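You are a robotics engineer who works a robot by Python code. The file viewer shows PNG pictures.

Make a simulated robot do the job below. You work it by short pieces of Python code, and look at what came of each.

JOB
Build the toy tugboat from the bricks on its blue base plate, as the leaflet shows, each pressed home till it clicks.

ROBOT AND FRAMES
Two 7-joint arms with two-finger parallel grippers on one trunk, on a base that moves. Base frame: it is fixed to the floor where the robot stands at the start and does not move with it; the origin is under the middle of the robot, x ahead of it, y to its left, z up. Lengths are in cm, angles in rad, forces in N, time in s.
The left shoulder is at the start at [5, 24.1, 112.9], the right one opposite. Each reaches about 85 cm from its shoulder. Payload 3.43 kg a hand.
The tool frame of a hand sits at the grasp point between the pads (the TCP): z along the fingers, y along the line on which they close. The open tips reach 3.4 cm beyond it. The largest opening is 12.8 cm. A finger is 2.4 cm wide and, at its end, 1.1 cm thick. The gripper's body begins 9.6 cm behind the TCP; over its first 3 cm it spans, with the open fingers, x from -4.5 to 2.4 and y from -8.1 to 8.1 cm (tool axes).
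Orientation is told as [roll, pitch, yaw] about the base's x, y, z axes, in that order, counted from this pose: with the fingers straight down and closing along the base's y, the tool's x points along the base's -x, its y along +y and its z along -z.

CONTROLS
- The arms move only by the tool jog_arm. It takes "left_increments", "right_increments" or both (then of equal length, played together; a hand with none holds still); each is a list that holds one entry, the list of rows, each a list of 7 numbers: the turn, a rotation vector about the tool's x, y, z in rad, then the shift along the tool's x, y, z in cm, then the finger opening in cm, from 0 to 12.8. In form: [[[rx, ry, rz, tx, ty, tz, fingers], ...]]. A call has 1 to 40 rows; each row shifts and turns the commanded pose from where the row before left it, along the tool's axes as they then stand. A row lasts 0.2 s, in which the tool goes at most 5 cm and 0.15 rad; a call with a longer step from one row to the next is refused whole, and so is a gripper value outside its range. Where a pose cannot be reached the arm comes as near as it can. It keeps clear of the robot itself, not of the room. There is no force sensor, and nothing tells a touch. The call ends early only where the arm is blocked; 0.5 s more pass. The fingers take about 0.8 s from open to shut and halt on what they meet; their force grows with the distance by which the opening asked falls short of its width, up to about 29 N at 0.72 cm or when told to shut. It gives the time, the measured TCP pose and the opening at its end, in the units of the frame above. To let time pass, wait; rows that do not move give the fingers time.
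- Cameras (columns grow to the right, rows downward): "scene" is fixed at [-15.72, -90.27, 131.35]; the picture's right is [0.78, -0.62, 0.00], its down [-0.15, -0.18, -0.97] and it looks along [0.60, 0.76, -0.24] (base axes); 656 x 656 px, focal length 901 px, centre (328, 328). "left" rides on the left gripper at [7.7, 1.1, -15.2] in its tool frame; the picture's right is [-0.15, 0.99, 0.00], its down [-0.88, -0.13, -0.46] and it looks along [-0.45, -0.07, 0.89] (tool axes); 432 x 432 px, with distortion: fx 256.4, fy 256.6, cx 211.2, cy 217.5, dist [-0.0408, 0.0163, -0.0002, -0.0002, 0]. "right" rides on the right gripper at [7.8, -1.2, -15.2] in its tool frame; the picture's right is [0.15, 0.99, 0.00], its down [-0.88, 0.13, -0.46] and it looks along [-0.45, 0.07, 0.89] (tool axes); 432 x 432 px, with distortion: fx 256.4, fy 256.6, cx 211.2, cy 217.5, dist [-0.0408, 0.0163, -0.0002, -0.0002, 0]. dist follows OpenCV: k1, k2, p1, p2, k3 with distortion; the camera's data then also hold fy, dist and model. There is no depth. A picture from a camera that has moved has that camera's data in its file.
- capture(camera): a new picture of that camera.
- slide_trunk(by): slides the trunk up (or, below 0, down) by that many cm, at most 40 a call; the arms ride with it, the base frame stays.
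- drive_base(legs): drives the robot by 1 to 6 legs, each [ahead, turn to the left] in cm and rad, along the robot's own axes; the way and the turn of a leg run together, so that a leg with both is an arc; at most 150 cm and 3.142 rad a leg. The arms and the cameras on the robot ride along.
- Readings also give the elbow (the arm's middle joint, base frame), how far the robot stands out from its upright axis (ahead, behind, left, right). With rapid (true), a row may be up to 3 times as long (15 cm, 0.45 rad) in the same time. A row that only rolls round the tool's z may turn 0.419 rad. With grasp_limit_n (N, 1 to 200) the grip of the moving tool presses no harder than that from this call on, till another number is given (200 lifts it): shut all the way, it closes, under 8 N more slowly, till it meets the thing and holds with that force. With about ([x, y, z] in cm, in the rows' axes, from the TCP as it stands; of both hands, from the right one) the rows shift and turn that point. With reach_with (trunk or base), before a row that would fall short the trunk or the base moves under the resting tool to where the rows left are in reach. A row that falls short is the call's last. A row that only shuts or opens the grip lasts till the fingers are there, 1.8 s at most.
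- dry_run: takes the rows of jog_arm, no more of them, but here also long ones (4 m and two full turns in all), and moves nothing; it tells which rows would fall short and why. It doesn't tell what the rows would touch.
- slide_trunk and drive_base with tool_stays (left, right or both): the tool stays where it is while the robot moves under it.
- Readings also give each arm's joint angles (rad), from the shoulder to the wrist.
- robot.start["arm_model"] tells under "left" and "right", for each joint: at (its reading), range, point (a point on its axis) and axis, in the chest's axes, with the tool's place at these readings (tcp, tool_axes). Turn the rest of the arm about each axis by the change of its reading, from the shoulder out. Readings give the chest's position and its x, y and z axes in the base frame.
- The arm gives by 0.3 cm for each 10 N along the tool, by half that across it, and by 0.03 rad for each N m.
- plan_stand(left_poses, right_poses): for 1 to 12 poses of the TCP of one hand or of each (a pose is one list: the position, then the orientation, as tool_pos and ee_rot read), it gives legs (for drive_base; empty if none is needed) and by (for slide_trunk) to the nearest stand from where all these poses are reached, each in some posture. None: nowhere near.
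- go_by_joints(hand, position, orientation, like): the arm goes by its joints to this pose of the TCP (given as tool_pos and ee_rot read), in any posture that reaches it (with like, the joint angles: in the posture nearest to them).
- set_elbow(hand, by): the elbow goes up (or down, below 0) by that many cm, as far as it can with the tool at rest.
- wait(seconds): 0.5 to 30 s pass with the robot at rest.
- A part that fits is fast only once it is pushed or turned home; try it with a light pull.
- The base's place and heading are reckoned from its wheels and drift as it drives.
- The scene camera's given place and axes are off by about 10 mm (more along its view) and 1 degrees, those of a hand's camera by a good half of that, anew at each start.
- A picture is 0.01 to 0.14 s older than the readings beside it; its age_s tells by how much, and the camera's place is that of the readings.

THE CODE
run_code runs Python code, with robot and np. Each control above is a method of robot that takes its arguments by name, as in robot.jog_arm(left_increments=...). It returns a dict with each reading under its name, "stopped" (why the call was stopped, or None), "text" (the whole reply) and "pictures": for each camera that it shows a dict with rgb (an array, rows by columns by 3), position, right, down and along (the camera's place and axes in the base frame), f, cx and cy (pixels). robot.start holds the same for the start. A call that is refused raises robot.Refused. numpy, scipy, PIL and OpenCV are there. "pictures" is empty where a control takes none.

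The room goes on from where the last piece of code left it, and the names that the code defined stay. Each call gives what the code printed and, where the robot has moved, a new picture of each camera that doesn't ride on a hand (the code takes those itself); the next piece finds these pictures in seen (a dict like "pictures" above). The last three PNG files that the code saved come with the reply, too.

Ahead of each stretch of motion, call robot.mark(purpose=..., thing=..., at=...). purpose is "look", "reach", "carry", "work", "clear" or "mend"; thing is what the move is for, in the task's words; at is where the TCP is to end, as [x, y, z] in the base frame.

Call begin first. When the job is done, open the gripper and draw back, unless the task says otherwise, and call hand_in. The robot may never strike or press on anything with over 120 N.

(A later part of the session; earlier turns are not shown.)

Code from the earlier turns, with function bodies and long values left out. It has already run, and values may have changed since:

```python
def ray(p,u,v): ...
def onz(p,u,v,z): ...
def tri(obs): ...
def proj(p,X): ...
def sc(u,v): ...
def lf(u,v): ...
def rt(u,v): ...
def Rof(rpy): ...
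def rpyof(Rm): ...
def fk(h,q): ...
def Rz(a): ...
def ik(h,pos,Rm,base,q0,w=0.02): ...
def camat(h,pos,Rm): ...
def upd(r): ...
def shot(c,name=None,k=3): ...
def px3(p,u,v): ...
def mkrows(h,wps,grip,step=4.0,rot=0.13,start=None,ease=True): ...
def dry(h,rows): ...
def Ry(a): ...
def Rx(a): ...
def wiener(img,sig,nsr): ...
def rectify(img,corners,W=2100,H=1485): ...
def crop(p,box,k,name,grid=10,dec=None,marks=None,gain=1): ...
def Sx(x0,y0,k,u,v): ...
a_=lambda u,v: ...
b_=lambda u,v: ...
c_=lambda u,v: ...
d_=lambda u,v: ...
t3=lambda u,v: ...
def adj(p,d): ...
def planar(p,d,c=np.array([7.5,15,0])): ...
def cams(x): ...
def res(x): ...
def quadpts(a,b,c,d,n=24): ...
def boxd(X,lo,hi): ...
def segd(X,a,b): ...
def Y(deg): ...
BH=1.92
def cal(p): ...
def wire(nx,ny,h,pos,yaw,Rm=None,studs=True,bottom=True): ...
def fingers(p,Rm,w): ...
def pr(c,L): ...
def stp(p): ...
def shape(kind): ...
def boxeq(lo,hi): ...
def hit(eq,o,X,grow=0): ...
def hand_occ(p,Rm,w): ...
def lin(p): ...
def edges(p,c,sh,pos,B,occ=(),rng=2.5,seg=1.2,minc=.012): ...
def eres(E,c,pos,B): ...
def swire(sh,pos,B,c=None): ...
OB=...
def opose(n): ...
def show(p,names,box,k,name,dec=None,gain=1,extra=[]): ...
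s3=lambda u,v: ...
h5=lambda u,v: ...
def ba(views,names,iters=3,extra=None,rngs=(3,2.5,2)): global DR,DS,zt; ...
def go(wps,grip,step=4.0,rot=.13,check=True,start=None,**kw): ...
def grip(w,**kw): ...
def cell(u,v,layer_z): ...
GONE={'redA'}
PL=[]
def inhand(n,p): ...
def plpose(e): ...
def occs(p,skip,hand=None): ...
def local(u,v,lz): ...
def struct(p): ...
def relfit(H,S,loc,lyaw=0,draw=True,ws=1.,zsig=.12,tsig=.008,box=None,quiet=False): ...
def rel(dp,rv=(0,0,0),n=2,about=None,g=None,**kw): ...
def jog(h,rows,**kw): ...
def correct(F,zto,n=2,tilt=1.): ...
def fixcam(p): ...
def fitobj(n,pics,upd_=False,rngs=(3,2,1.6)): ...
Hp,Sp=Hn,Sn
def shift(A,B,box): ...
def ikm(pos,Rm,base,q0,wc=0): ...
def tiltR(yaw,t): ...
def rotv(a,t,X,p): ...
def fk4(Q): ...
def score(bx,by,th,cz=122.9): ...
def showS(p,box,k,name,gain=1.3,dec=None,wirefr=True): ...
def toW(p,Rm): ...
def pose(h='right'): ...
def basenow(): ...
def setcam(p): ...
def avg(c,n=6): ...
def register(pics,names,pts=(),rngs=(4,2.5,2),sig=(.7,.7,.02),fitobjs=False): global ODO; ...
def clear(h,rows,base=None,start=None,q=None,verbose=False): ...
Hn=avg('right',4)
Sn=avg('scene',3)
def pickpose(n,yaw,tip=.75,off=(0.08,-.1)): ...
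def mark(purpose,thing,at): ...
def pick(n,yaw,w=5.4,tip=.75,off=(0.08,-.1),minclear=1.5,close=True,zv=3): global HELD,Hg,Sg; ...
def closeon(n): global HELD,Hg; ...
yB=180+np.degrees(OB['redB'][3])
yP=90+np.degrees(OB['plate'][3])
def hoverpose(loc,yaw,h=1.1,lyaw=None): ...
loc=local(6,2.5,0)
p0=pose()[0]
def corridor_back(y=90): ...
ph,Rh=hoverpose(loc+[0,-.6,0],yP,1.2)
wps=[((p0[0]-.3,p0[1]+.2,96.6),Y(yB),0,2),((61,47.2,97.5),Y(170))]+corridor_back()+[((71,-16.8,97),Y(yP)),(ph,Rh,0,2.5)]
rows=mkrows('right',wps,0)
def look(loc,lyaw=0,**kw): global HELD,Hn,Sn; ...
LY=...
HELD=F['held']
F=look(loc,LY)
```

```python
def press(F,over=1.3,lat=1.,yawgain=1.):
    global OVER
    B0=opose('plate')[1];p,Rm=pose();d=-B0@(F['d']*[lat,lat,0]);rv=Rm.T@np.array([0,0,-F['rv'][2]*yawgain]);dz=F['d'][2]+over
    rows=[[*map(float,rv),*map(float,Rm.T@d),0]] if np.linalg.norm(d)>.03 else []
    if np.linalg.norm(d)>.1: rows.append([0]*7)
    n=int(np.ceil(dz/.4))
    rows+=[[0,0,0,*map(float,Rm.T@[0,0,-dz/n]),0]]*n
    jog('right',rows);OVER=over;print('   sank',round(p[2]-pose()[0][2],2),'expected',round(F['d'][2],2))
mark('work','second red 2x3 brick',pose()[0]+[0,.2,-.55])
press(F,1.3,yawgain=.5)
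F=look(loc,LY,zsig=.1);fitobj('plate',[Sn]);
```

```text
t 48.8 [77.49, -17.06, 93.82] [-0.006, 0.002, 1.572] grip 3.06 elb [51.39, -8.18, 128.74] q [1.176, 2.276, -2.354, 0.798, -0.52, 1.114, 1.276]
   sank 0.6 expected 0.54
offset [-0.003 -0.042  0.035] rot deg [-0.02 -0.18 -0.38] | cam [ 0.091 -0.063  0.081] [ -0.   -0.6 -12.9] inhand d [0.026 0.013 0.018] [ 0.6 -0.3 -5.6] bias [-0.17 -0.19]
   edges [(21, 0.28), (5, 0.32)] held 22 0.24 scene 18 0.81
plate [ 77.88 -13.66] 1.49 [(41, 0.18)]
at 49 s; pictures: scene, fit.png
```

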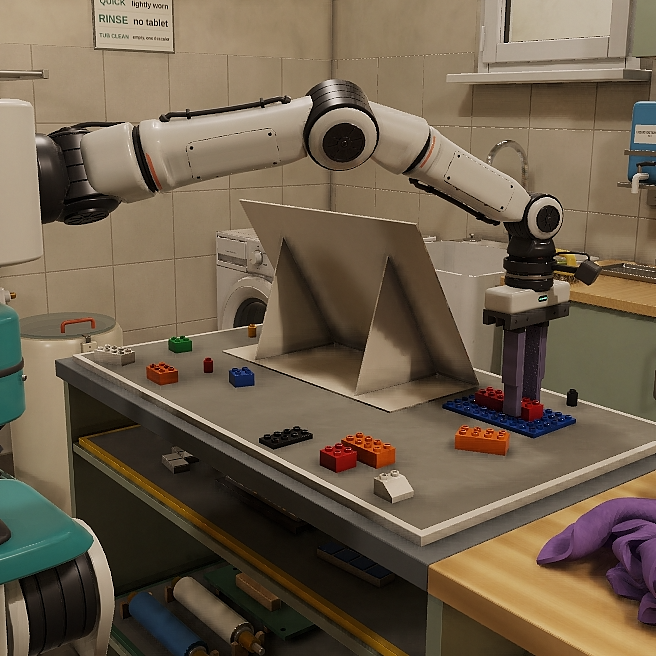

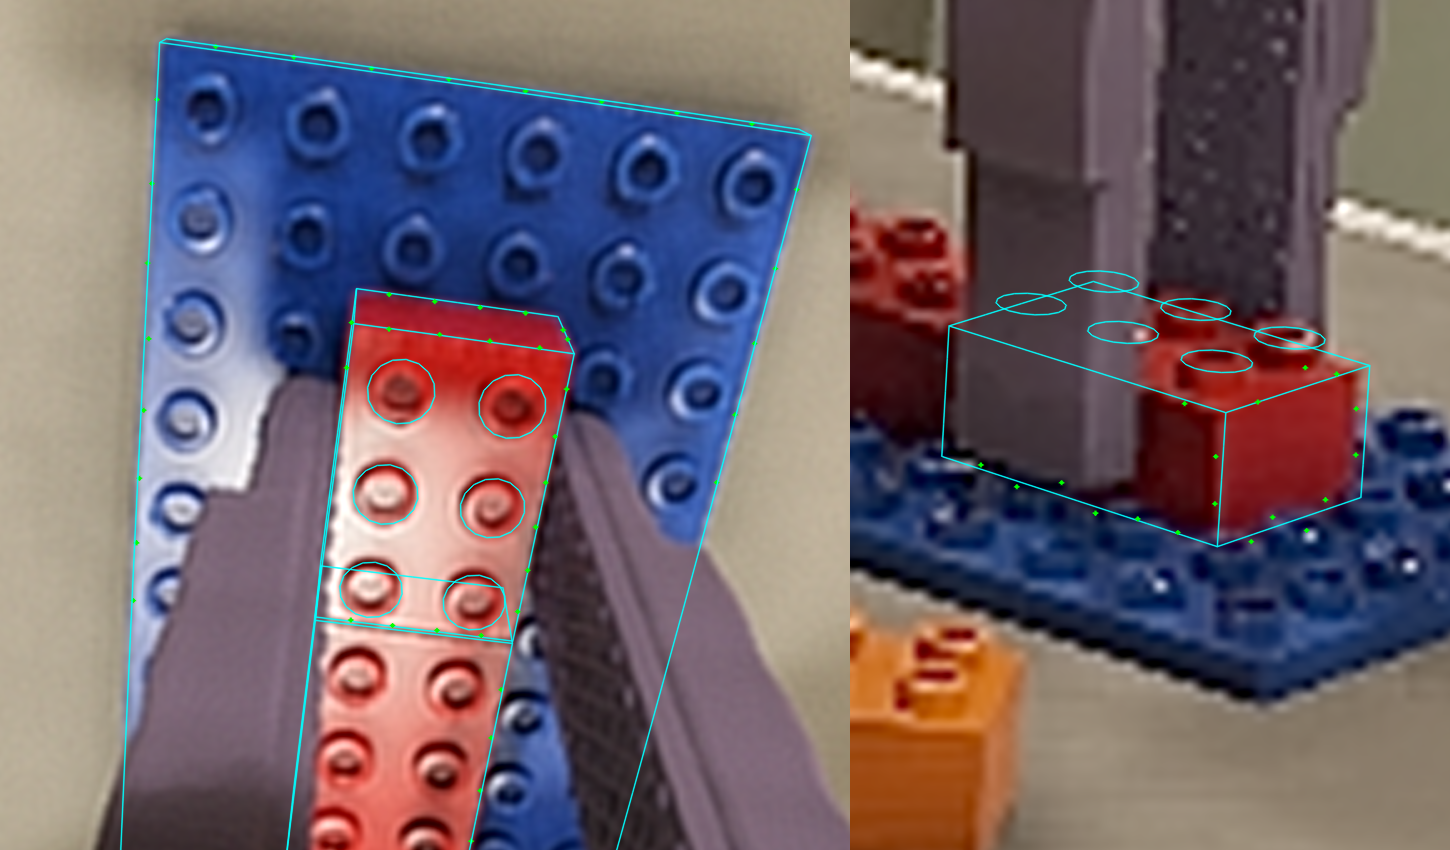

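```python
def pulltest(up=.3):
    global Hp,Sp,Hn,Sn,UP
    Hp,Sp=Hn,Sn;p,Rm=pose()
    jog('right',[[0,0,0,*map(float,Rm.T@[0,0,(OVER+up)/3]),0]]*3);UP=up
    Hn=avg('right',3);Sn=avg('scene',3);cs=cal(Sn);P0,B0=opose('plate')
    out=[]
    for l in ([-4.8,-8,.3],[4.8,-8,.3],[-4.8,8,.3]):
        u=proj(cs,P0+B0@l)[0].round().astype(int);out.append(shift(Sp,Sn,(u[0]-14,u[1]-10,u[0]+14,u[1]+8)))
    print('hand rose',round(pose()[0][2]-p[2],2),'plate corners in scene px',out)
    ch=cal(Hn);uv=np.clip(proj(ch,[P0+B0@l for l in([-4.8,-8,.6],[4.8,-8,.6],[-4.8,8,.6],[4.8,8,.6])]),0,431);x0,y0=uv.min(0).astype(int);x1,y1=uv.max(0).astype(int)
    s=shift(Hp,Hn,(x0,y0,x1,min(y1,155)));print('plate in hand picture',s)
    return out,s
def release(n,loc,lyaw,w):
    global HELD
    p,Rm=pose();jog('right',[[0,0,0,*map(float,Rm.T@[0,0,-UP]),0],[0,0,0,0,0,0,w]])
    PL.append((OB[n][0],loc,lyaw));HELD=None
out,s=pulltest()
```

```text
t 49.9 [77.56, -17.13, 93.85] [-0.004, 0.0, 1.574] grip 3.06 elb [51.34, -8.17, 129.6] q [1.148, 2.286, -2.337, 0.824, -0.517, 1.107, 1.279]
hand rose 0.03 plate corners in scene px [(array([ 0.98, -0.44], dtype=float32), 0.959), (array([ 0.78, -0.45], dtype=float32), 0.894), (array([ 0.89, -0.4 ], dtype=float32), 0.963)]
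plate in hand picture (array([0.03, 0.06], dtype=float32), 0.995)
at 50 s; pictures: scene
```

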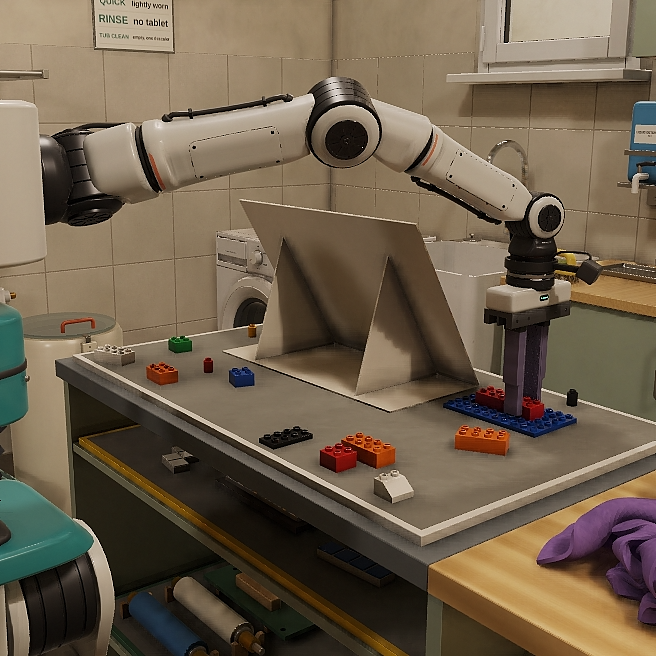

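```python
mark('clear','second red 2x3 brick',pose()[0]+[0,0,3])
UP=.15;release('redB',loc,LY,4.8)
p0=pose()[0];yA=180+np.degrees(OB['orA'][3])
wps=[((p0[0],p0[1],96.8),Y(91),4.8,2),((70,-16,97.8),Y(115),6),((52.5,-13.4,97.5),Y(yA),8.6)]
rows=mkrows('right',wps,8.6);print(dry('right',rows));clear('right',rows)
mark('reach','orange 2x4 brick',[51.6,-13.4,93.2])
go(wps,8.6)
Hn=avg('right',4);Sn=avg('scene',3)
fitobj('plate',[Sn],True);fitobj('orA',[Hn]);fitobj('red22',[Hn]);fitobj('orB',[Hn]);
show(Hn,[n for n in OB if n not in GONE],(60,0,380,280),4,'a',dec=(1,.01));showS(Sn,(435,365,585,445),9,'b');
```

```text
t 50.7 [77.52, -17.09, 93.71] [-0.003, 0.0, 1.565] grip 4.87 elb [51.02, -8.07, 129.74] q [1.147, 2.288, -2.339, 0.833, -0.517, 1.1, 1.29]
every row is in reach
clear fingers,body,cam,wrist,forearm,-ikerr [10.33  6.06  8.97  9.75  9.38 -0.  ] at [ 5  5 13  4  0  4] q_end [ 0.27  2.52 -2.5   2.06  0.59  0.55 -1.28] elb [ 46.05   2.39 145.86]
t 54.4 [52.34, -14.35, 97.69] [-0.003, 0.001, -3.122] grip 8.94 elb [44.86, 0.29, 146.55] q [0.328, 2.569, -2.487, 2.047, 0.44, 0.518, -1.161]
   err [ 0.06 -0.23  0.19] [ 3. -1.  8.] mrad
plate [ 77.89 -13.63] 1.09 [(42, 0.14)]
orA [ 51.51 -13.34] 1.7 [(25, 0.25)]
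red22 [ 47.02 -12.98] 0.93 [(17, 0.29)]
orB [ 65.26 -19.64] 30.95 [(18, 0.15)]
at 54 s; pictures: scene, a.png, b.png
```

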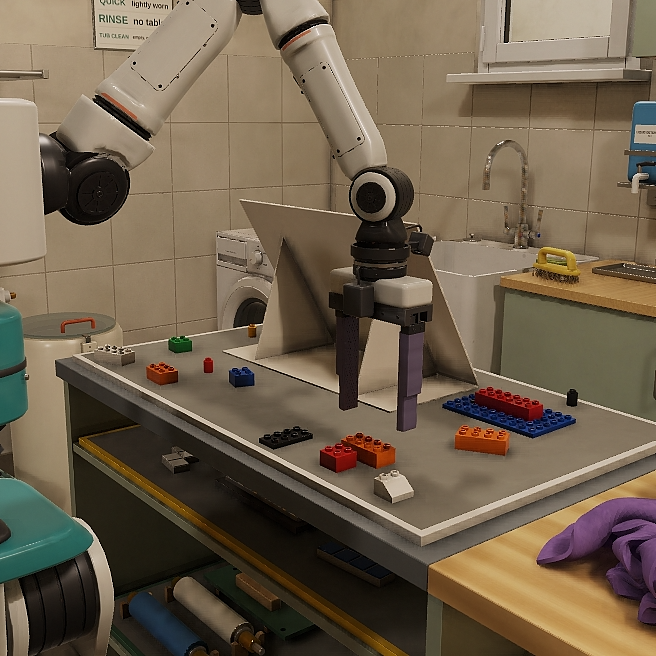

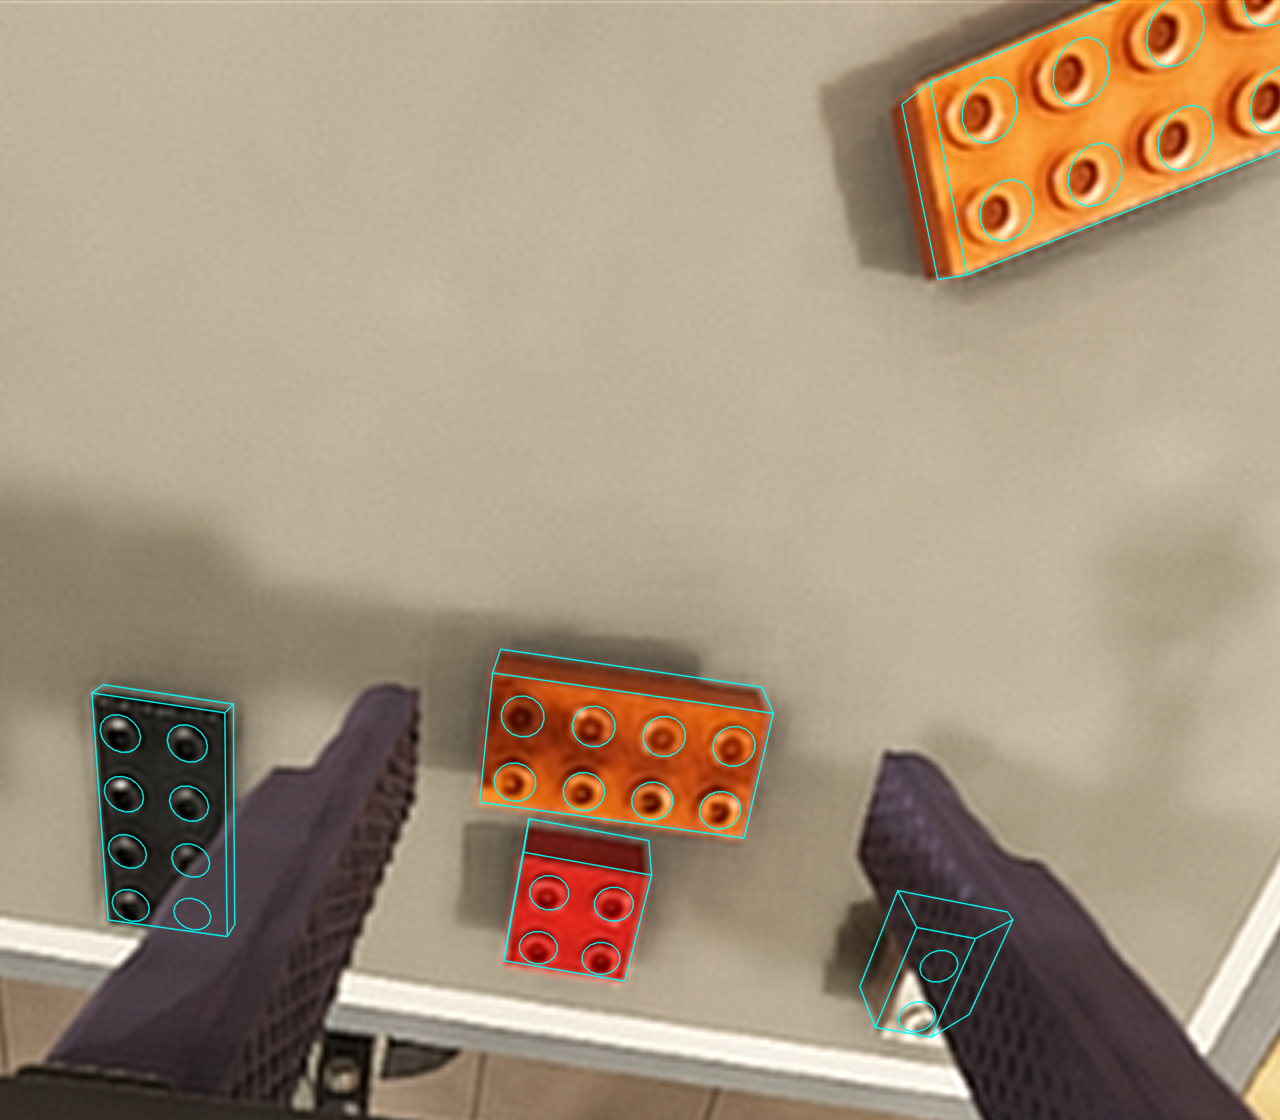

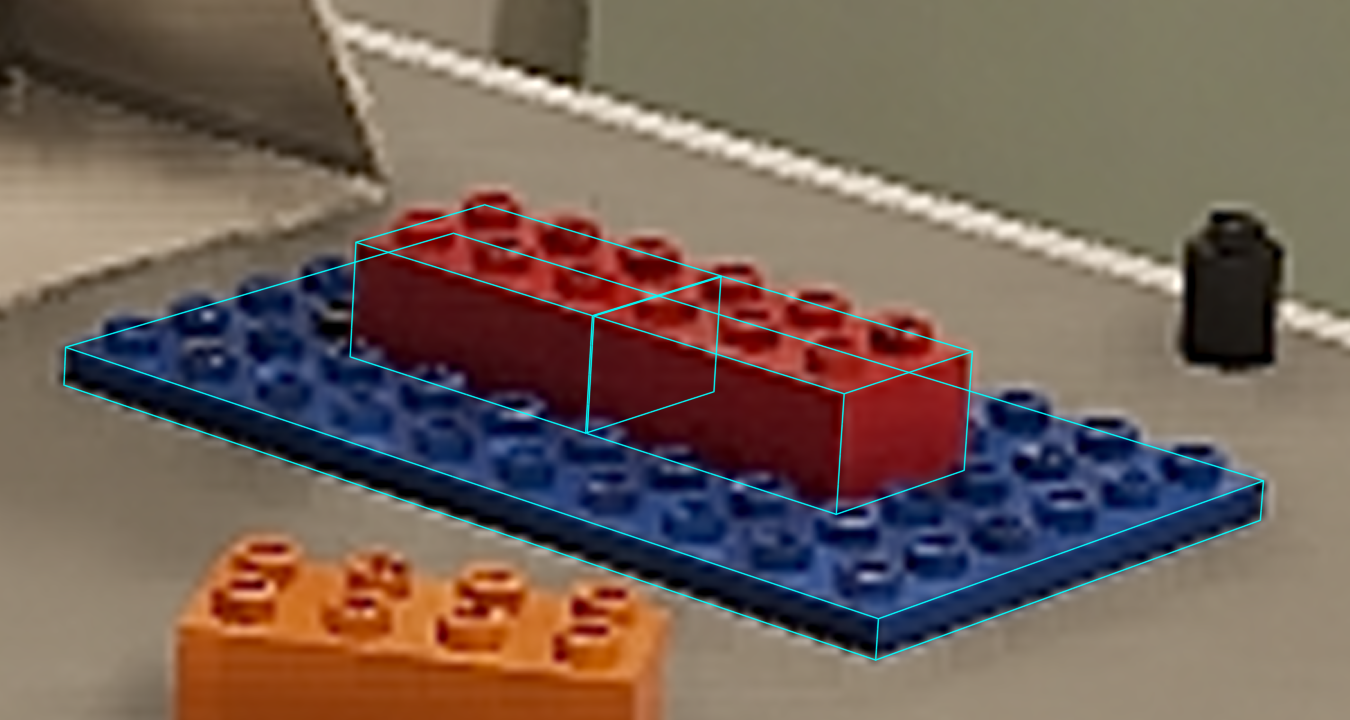

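```python
fitobj('orA',[Hn],True)
pick('orA',180+np.degrees(OB['orA'][3]),w=8.4)
loc=local(6.5,2.5,BH);yP=np.degrees(OB['plate'][3])
ph,Rh=hoverpose(loc,180+yP,1.2);p0=pose()[0]
wps=[((p0[0]+.2,p0[1],96),Y(181.5),0,2),((57,-14.5,98.2),Y(181.3)),((70,-16.5,98.4),Rh),(ph,Rh,0,2.5)]
rows=mkrows('right',wps,0);print(dry('right',rows));clear('right',rows);print(ph)
```

```text
orA [ 51.51 -13.34] 1.7 [(25, 0.25)]
clear fingers,body,cam,wrist,forearm,-ikerr [19.03 17.    9.79 17.3  16.8  -0.49] at [2 0 0 0 2 2] q_end [ 0.45  2.52 -2.52  2.07  0.47  0.37 -1.18] elb [ 46.    -1.61 144.09]
t 55.5 [51.14, -14.07, 93.17] [-0.002, 0.001, -3.133] grip 8.43 elb [46.82, -1.94, 143.89] q [0.435, 2.477, -2.548, 2.066, 0.632, 0.4, -1.34]
   err [-0.08  0.07  0.02] [ 2. -1. -0.] mrad
orA [ 51.5 -13.3] 1.47 [(25, 0.31)]
in hand before closing [ 0.16 -0.1   4.14]
t 56.8 [51.17, -14.06, 93.17] [0.0, 0.001, -3.133] grip 6.25 elb [46.82, -1.94, 143.89] q [0.433, 2.477, -2.548, 2.066, 0.63, 0.4, -1.339]
squared by 0.15
every row is in reach
clear fingers,body,cam,wrist,forearm,-ikerr [11.01  7.06  7.96 10.12  9.66 -0.14] at [6 5 2 5 9 0] q_end [ 0.97  2.21 -2.52  0.79 -0.13  1.13 -0.46] elb [ 52.52  -4.82 131.38]
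[ 77.79 -16.93  96.9 ]
at 57 s; pictures: scene, g.png
```

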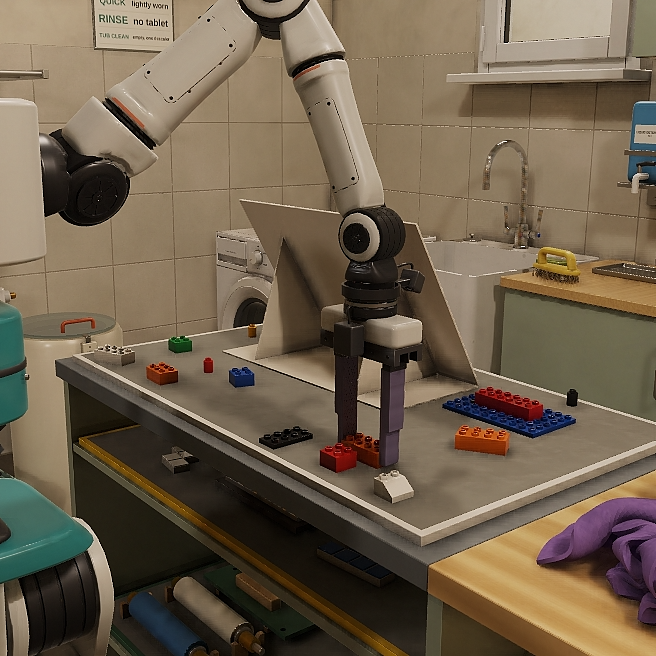

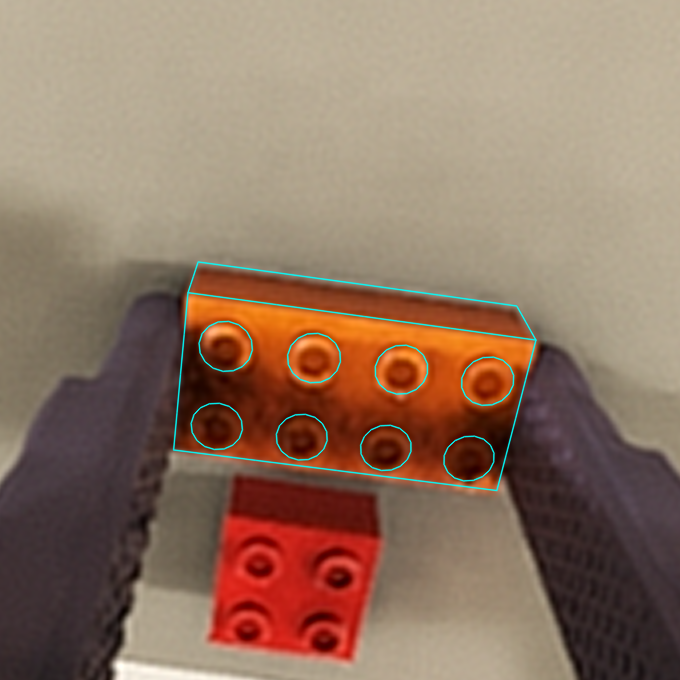

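```python
wps=[((p0[0]+.6,p0[1],95),Y(181.5),0,2),((58,-14.3,97.4),Y(181.3),0,3),((70,-16.3,98),Rh),(ph,Rh,0,2.5)]
mark('carry','orange 2x4 brick',ph-[0,0,1.2])
go(wps,0)
def lyaw_():
    B=opose('plate')[1].T@pose()[1]@HELD[2];return np.round(np.arctan2(B[1,0],B[0,0])/(np.pi/2))*np.pi/2
if np.linalg.norm(pose()[0]-ph)<1.5:
    LY=lyaw_();F=look(loc,LY)
```

```text
t 59.3 [77.56, -18.15, 96.86] [0.001, 0.0, 3.14] grip 6.24 elb [53.09, -4.87, 131.72] q [0.941, 2.182, -2.581, 0.785, -0.023, 1.131, -0.501]
   err [ 0.06  0.02 -0.04] [-1. -0. -0.] mrad
offset [ 0.085 -0.262  1.208] rot deg [-0.12 -0.02 -0.24] | cam [ 0.125 -0.186 -0.061] [-0.1  0.  -2.8] inhand d [-0.038 -0.013 -0.058] [-0.6  0.5  1.2] bias [-0.11  0.07]
   edges [(33, 0.25), (14, 0.31), (7, 0.21)] held 31 0.21 scene 21 0.49
at 59 s; pictures: scene, fit.png
```

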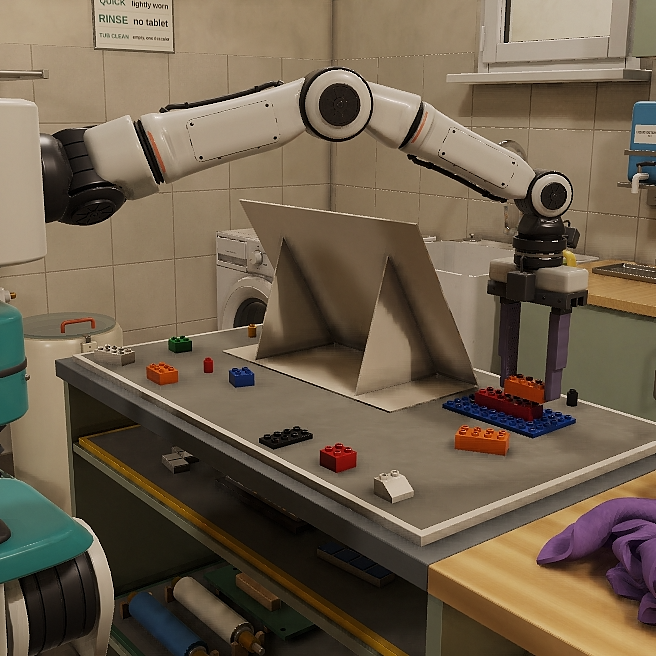

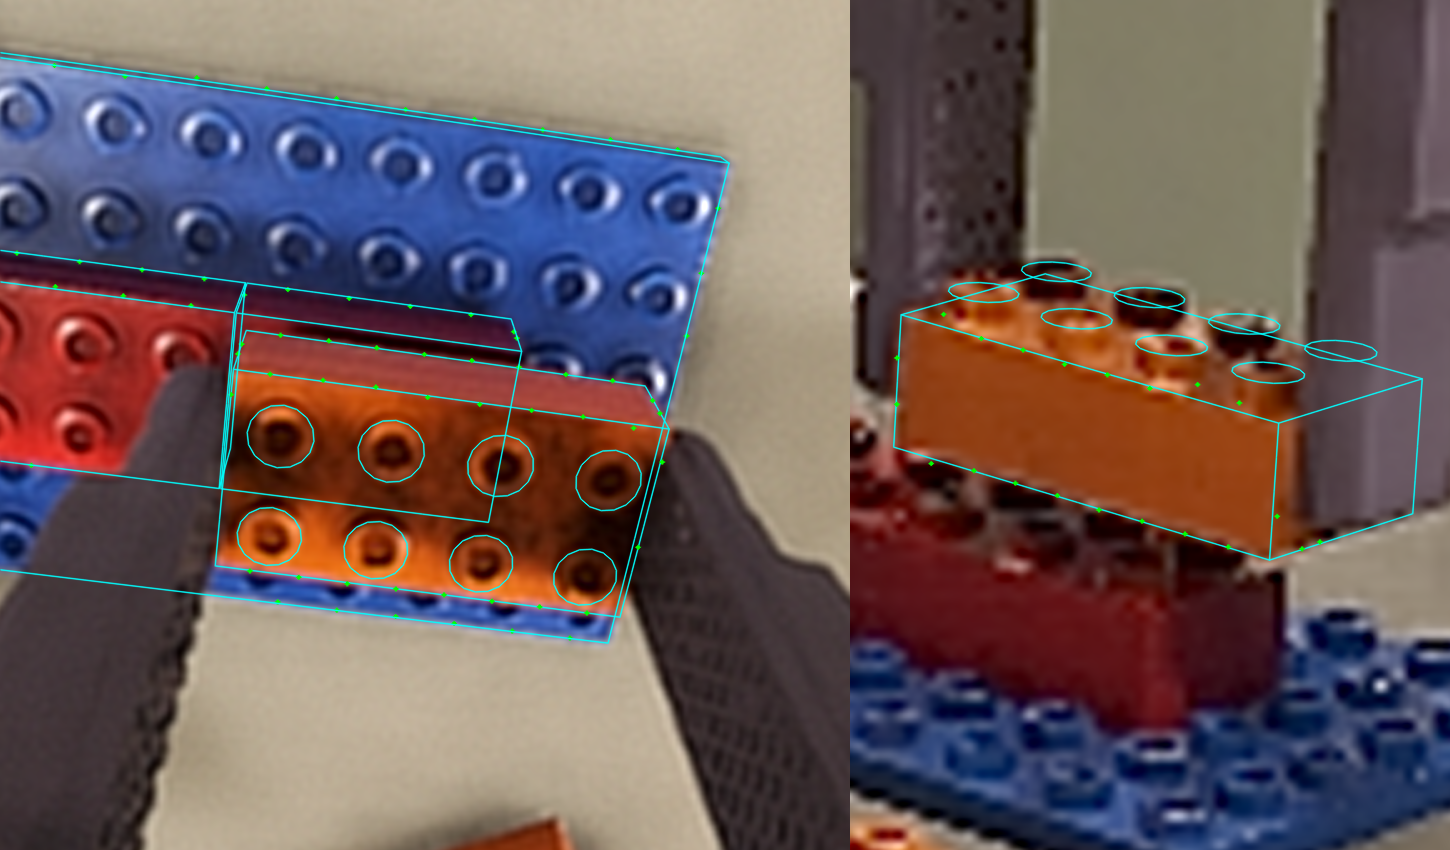

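```python
HELD=F['held']
correct(F,0.62)
F=look(loc,LY)
```

```text
t 60.0 [77.42, -17.88, 96.26] [0.001, 0.0, 3.141] grip 6.24 elb [52.47, -5.35, 131.19] q [0.969, 2.206, -2.52, 0.803, -0.122, 1.115, -0.457]
   moved [-0.15  0.27 -0.6 ] asked [-0.09  0.25 -0.59] turned [0. 0. 1.] asked [2. 0. 4.]
offset [0.009 0.016 0.629] rot deg [-0.14 -0.05 -0.  ] | cam [ 0.127 -0.205  0.012] [ 0.2 -0.3 -2.8] inhand d [ 0.009  0.004 -0.035] [-0.1 -0.2 -2. ] bias [-0.24  0.04]
   edges [(34, 0.32), (14, 0.34), (8, 0.42)] held 33 0.15 scene 21 0.45
at 60 s; pictures: scene, fit.png
```

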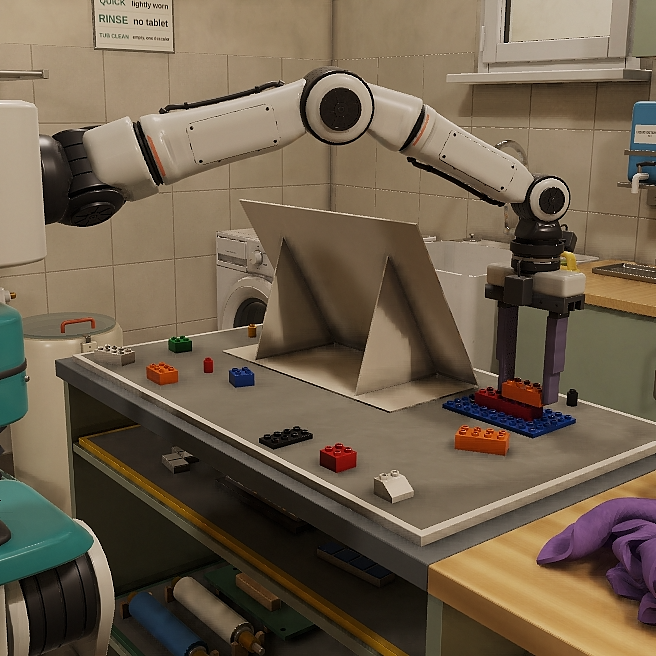

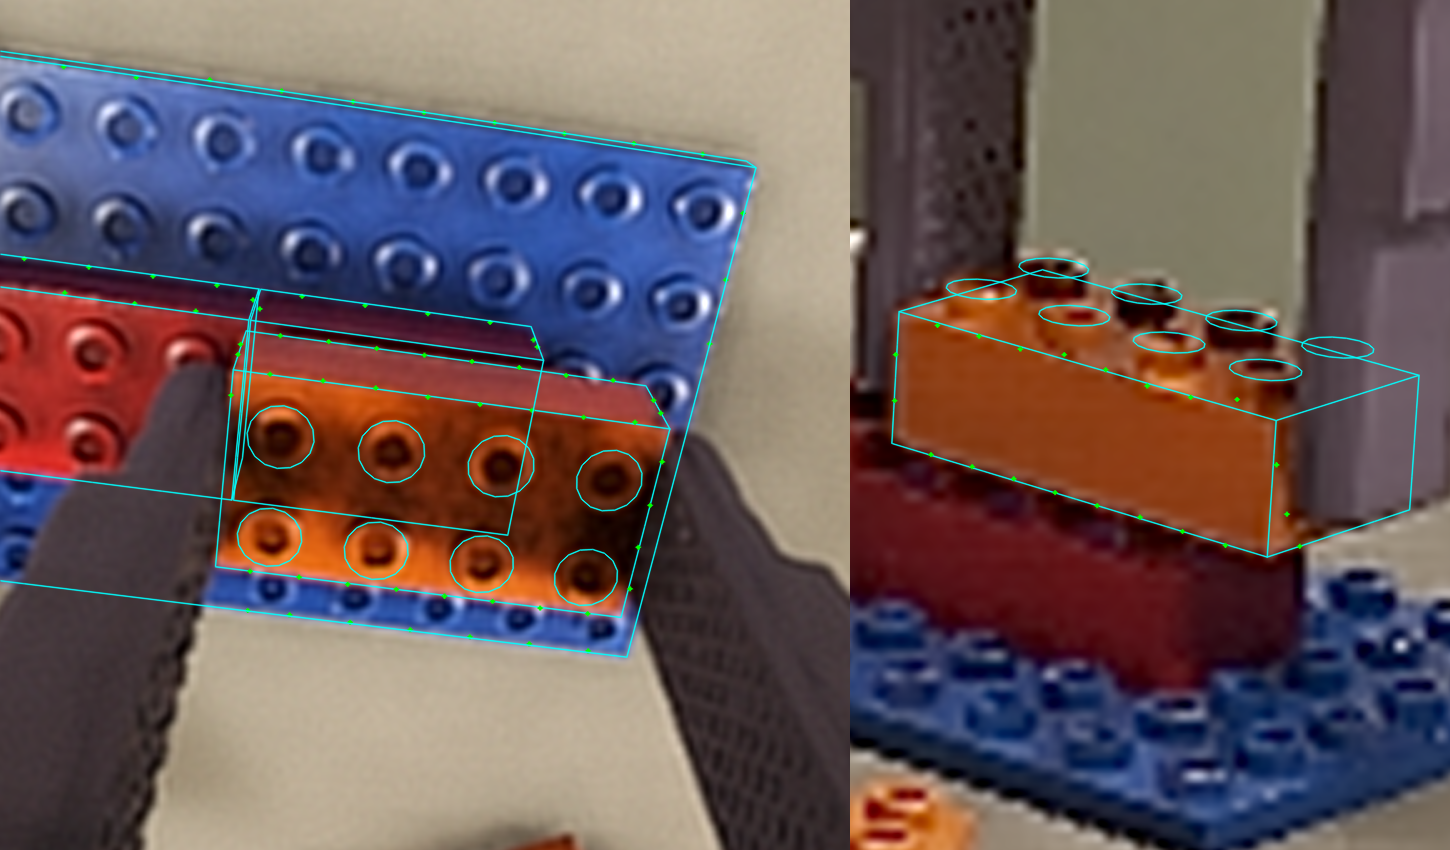

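```python
mark('work','orange 2x4 brick',pose()[0]-[0,0,.63])
press(F,1.3)
F=look(loc,LY,zsig=.1);fitobj('plate',[Sn]);
```

```text
t 61.3 [77.41, -17.86, 95.63] [-0.001, 0.006, 3.14] grip 6.24 elb [52.01, -6.98, 130.04] q [1.077, 2.239, -2.459, 0.777, -0.297, 1.122, -0.393]
   sank 0.63 expected 0.63
offset [ 0.002 -0.013  0.038] rot deg [-0.  -0.4 -0.2] | cam [ 0.19  -0.285  0.003] [ 0.3 -0.8 -4.2] inhand d [ 0.025  0.004 -0.068] [ 0.2 -0.2 -2.4] bias [-0.25 -0.03]
   edges [(34, 0.34), (14, 0.32), (6, 0.36)] held 33 0.18 scene 19 0.66
plate [ 77.89 -13.58] 1.3 [(41, 0.18)]
at 61 s; pictures: scene, fit.png
```

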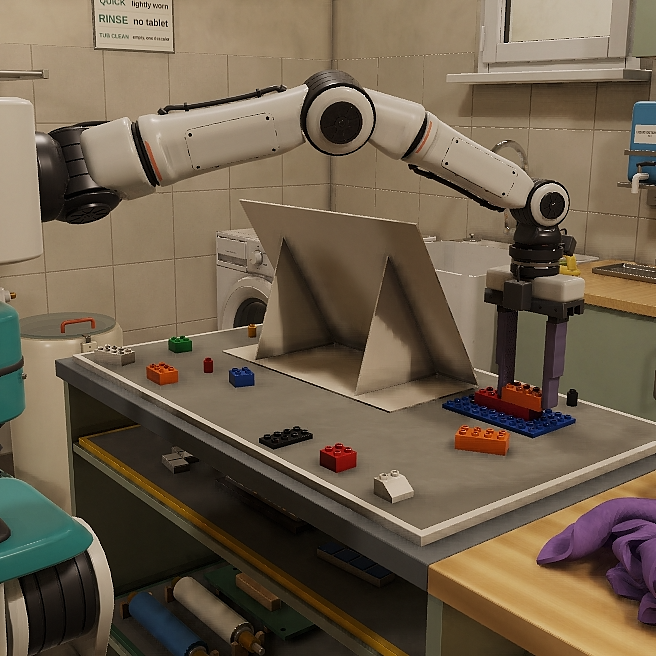

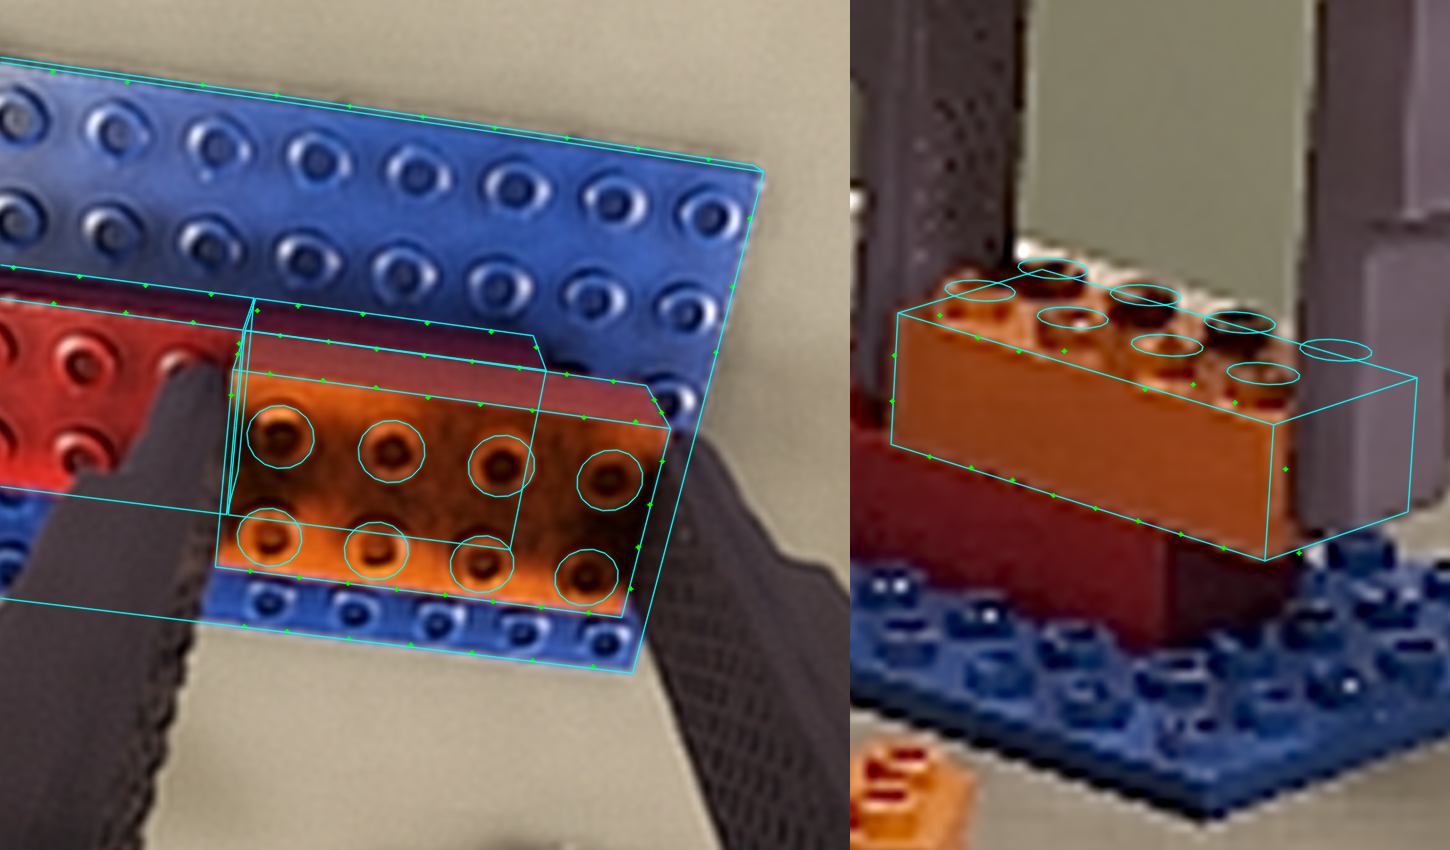

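```python
out,s=pulltest(.42)
def held_ok(out,s): return s is not None and np.abs(s[0]).max()<.35 and max(np.linalg.norm(o[0]) for o in out if o is not None)>.5
if held_ok(out,s):
    mark('clear','orange 2x4 brick',pose()[0]+[0,0,3])
    UP=.3;release('orA',loc,LY,7.8)
    p0=pose()[0];yB=90+np.degrees(OB['orB'][3])
    wps=[((p0[0],p0[1],98.6),Y(181),7.8,2),((72,-18,99),Y(150),6.5),((65.6,-19.3,97),Y(yB),5.4)]
    rows=mkrows('right',wps,5.4);clear('right',rows)
    mark('reach','second orange 2x4 brick',[65.3,-19.7,93.2])
    go(wps,5.4)
    Hn=avg('right',4);Sn=avg('scene',3)
    fitobj('plate',[Sn],True);fitobj('orB',[Hn],True);
    show(Hn,[n for n in OB if n not in GONE],(60,0,380,280),3,'a',dec=(1,.01));showS(Sn,(435,365,585,445),7,'b');
```

```text
t 62.4 [77.41, -17.93, 95.77] [0.001, 0.001, -3.142] grip 6.24 elb [51.44, -7.74, 130.46] q [1.084, 2.278, -2.37, 0.801, -0.412, 1.136, -0.346]
hand rose 0.14 plate corners in scene px [(array([ 0.46, -1.18], dtype=float32), 0.954), (array([ 0.33, -1.05], dtype=float32), 0.954), (array([ 0.93, -0.59], dtype=float32), 0.959)]
plate in hand picture (array([-0.07, -0.02], dtype=float32), 0.992)
t 63.0 [77.42, -17.9, 95.74] [0.001, 0.001, -3.142] grip 7.75 elb [51.37, -7.69, 130.3] q [1.093, 2.276, -2.375, 0.798, -0.412, 1.133, -0.346]
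clear fingers,body,cam,wrist,forearm,-ikerr [ 8.83  7.12 12.2  11.64 10.67 -0.  ] at [0 3 0 3 0 3] q_end [ 0.72  2.51 -2.44  1.42 -0.12  0.81  0.46] elb [ 46.34  -6.72 139.96]
t 66.0 [65.19, -20.29, 97.02] [0.0, -0.008, 2.085] grip 5.34 elb [45.91, -8.22, 139.74] q [0.759, 2.527, -2.429, 1.41, -0.18, 0.817, 0.503]
   err [-0.07 -0.01  0.02] [ 7.  4. -4.] mrad
plate [ 77.9  -13.57] 1.21 [(33, 0.17)]
orB [ 65.25 -19.73] 30.97 [(22, 0.2)]
at 66 s; pictures: scene, a.png, b.png
```

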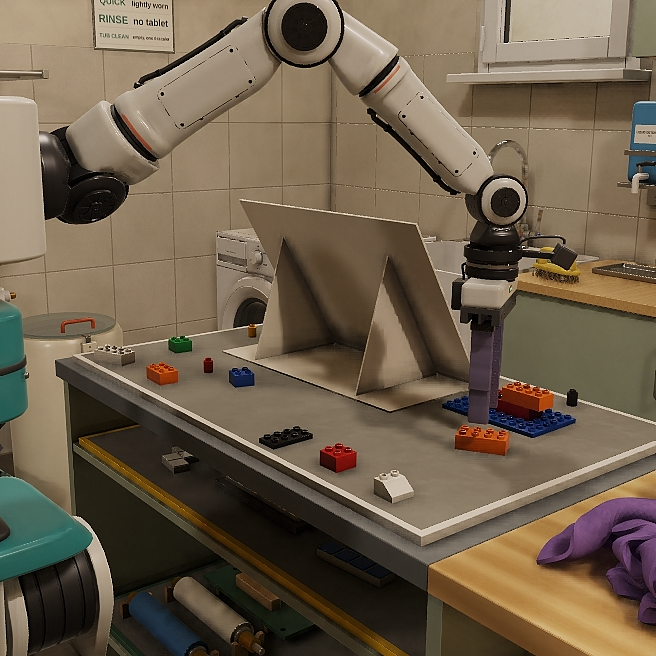

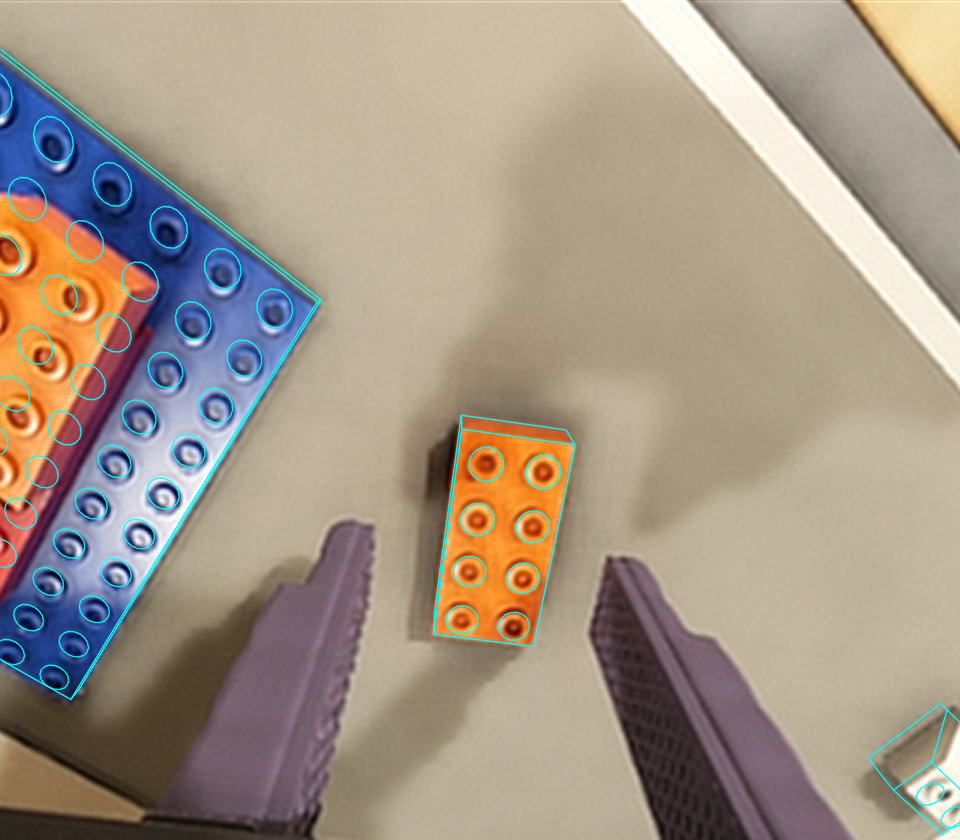

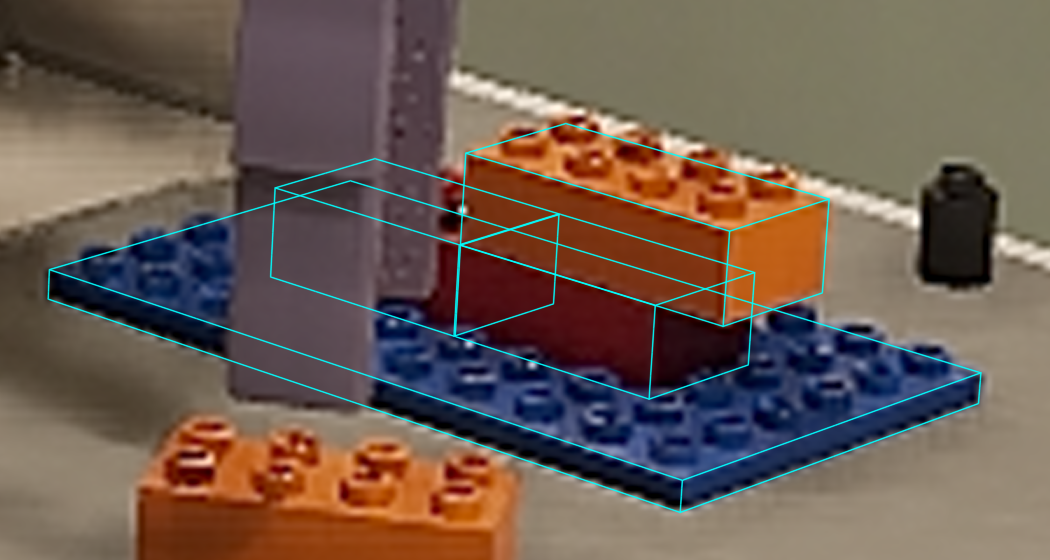

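```python
pick('orB',90+np.degrees(OB['orB'][3]),w=5.4,off=(-.55,-.1))
loc=local(2.5,2.5,BH);yP=np.degrees(OB['plate'][3]);BIAS=np.array([.12,-.17,0])
ph,Rh=hoverpose(loc+[0,.55,0],90+yP,1.2);ph=ph-BIAS;p0=pose()[0]
wps=[((p0[0],p0[1]+.2,95.5),Y(120),0,2),((68,-14.5,97.5),Y(105)),((72.5,ph[1]-.1,97.6),Rh),(ph,Rh,0,2.5)]
rows=mkrows('right',wps,0);print(dry('right',rows));clear('right',rows,verbose=True);print(ph)
```

```text
clear fingers,body,cam,wrist,forearm,-ikerr [15.78 10.89 17.47 14.44 14.12 -0.  ] at [0 0 0 0 2 0] q_end [ 0.85  2.48 -2.51  1.38 -0.18  0.75  0.48] elb [ 47.02  -8.53 137.42]
t 67.1 [65.12, -21.25, 92.96] [0.005, 0.001, 2.095] grip 5.34 elb [47.17, -9.57, 137.08] q [0.866, 2.477, -2.51, 1.37, -0.195, 0.75, 0.492]
   err [ 0.03 -0.02 -0.19] [-3.  4.  4.] mrad
orB [ 65.23 -19.68] 30.96 [(21, 0.22)]
in hand before closing [-0.67 -0.07  4.02]
t 68.1 [65.12, -21.25, 93.0] [0.005, 0.003, 2.095] grip 3.05 elb [47.17, -9.57, 137.08] q [0.864, 2.477, -2.51, 1.37, -0.195, 0.75, 0.492]
squared by 0.24
every row is in reach
[ 65.5 -20.2  94.9] [16.7 10.9 17.4 14.3 14.4 -0. ] [ 0.81  2.51 -2.47  1.4  -0.18  0.78  0.5 ] lim 2 0.06 elb [ 46.  -8. 139.]
[ 65.8 -19.2  96.2] [15.6 10.  16.9 13.4 13.9 -0. ] [ 0.75  2.51 -2.44  1.42 -0.15  0.79  0.57] lim 2 0.06 elb [ 47.  -7. 140.]
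[ 67.  -16.3  97.2] [12.4  7.4 14.4 10.2 11.2 -0. ] [ 0.65  2.47 -2.38  1.46 -0.09  0.79  0.71] lim 2 0.1 elb [ 48.  -5. 141.]
[ 68.6 -13.6  97.5] [ 9.7  5.4 12.4  7.4  8.7 -0. ] [ 0.57  2.42 -2.32  1.46 -0.03  0.79  0.85] lim 2 0.15 elb [ 49.  -3. 141.]
[ 70.9 -11.2  97.6] [ 7.3  4.  10.6  5.   6.7 -0. ] [ 0.51  2.35 -2.27  1.42  0.03  0.81  1.  ] lim 2 0.22 elb [ 50.  -1. 140.]
[ 73.2 -10.4  97.6] [ 6.9  3.5 10.   4.4  6.4 -0. ] [ 0.51  2.29 -2.26  1.32  0.06  0.87  1.09] lim 2 0.28 elb [ 51.   0. 139.]
[ 75.4 -10.3  97.3] [ 6.9  3.5 10.1  4.9  6.5 -0. ] [ 0.55  2.22 -2.29  1.19  0.07  0.93  1.11] lim 3 0.27 elb [ 53.   0. 137.]
[ 77.6 -10.3  96.8] [ 6.9  3.6 10.3  5.7  6.4 -0. ] [ 0.61  2.16 -2.34  1.05  0.08  0.99  1.13] lim 3 0.22 elb [ 54.   0. 135.]
clear fingers,body,cam,wrist,forearm,-ikerr [ 6.85  3.53 10.04  4.4   6.4  -0.  ] at [6 6 5 5 7 7] q_end [ 0.61  2.16 -2.34  1.05  0.08  0.99  1.13] elb [ 53.64   0.24 135.14]
[ 77.61 -10.32  96.78]
at 68 s; pictures: scene, g.png
```

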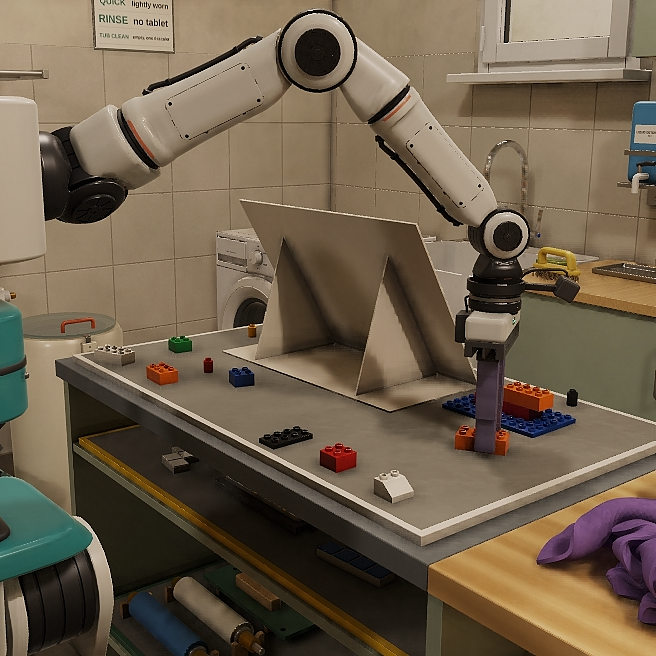

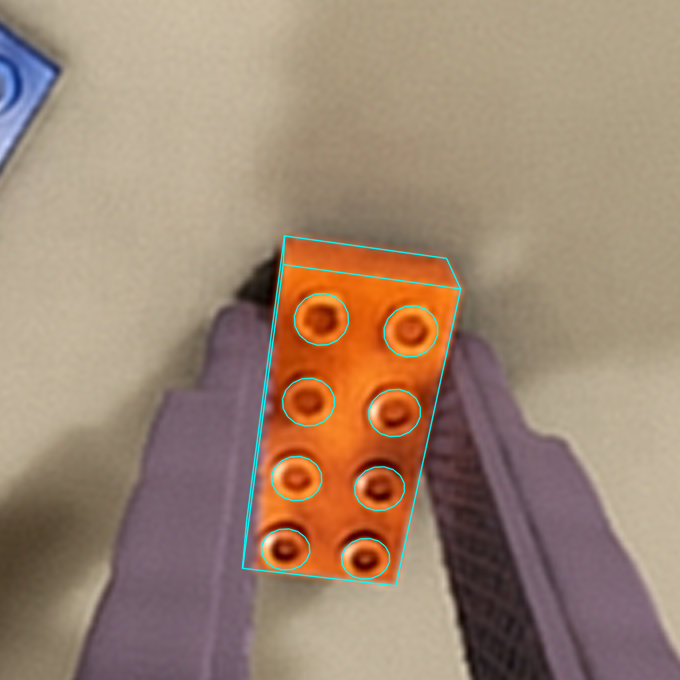

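```python
mark('carry','second orange 2x4 brick',ph-[0,.55,1.2])
go(wps,0)
if np.linalg.norm(pose()[0]-ph)<1.5:
    LY=lyaw_();F=look(loc,LY)
```

```text
t 70.2 [77.51, -11.79, 96.91] [-0.003, -0.002, 1.571] grip 3.05 elb [53.75, -0.38, 134.92] q [0.616, 2.145, -2.363, 1.035, 0.101, 0.997, 1.112]
   err [ 0.05 -0.23  0.13] [ 2. -3. -0.] mrad
offset [0.08  0.479 1.275] rot deg [ 0.24 -0.45 -0.48] | cam [ 0.146 -0.038  0.053] [-1.1  0.8 -2.8] inhand d [0.022 0.008 0.052] [ 0.1 -1.6  5.9] bias [ 0.02 -0.1 ]
   edges [(30, 0.23), (1, 0.14), (4, 0.24), (18, 0.47)] held 21 0.33 scene 14 0.48
at 70 s; pictures: scene, fit.png
```

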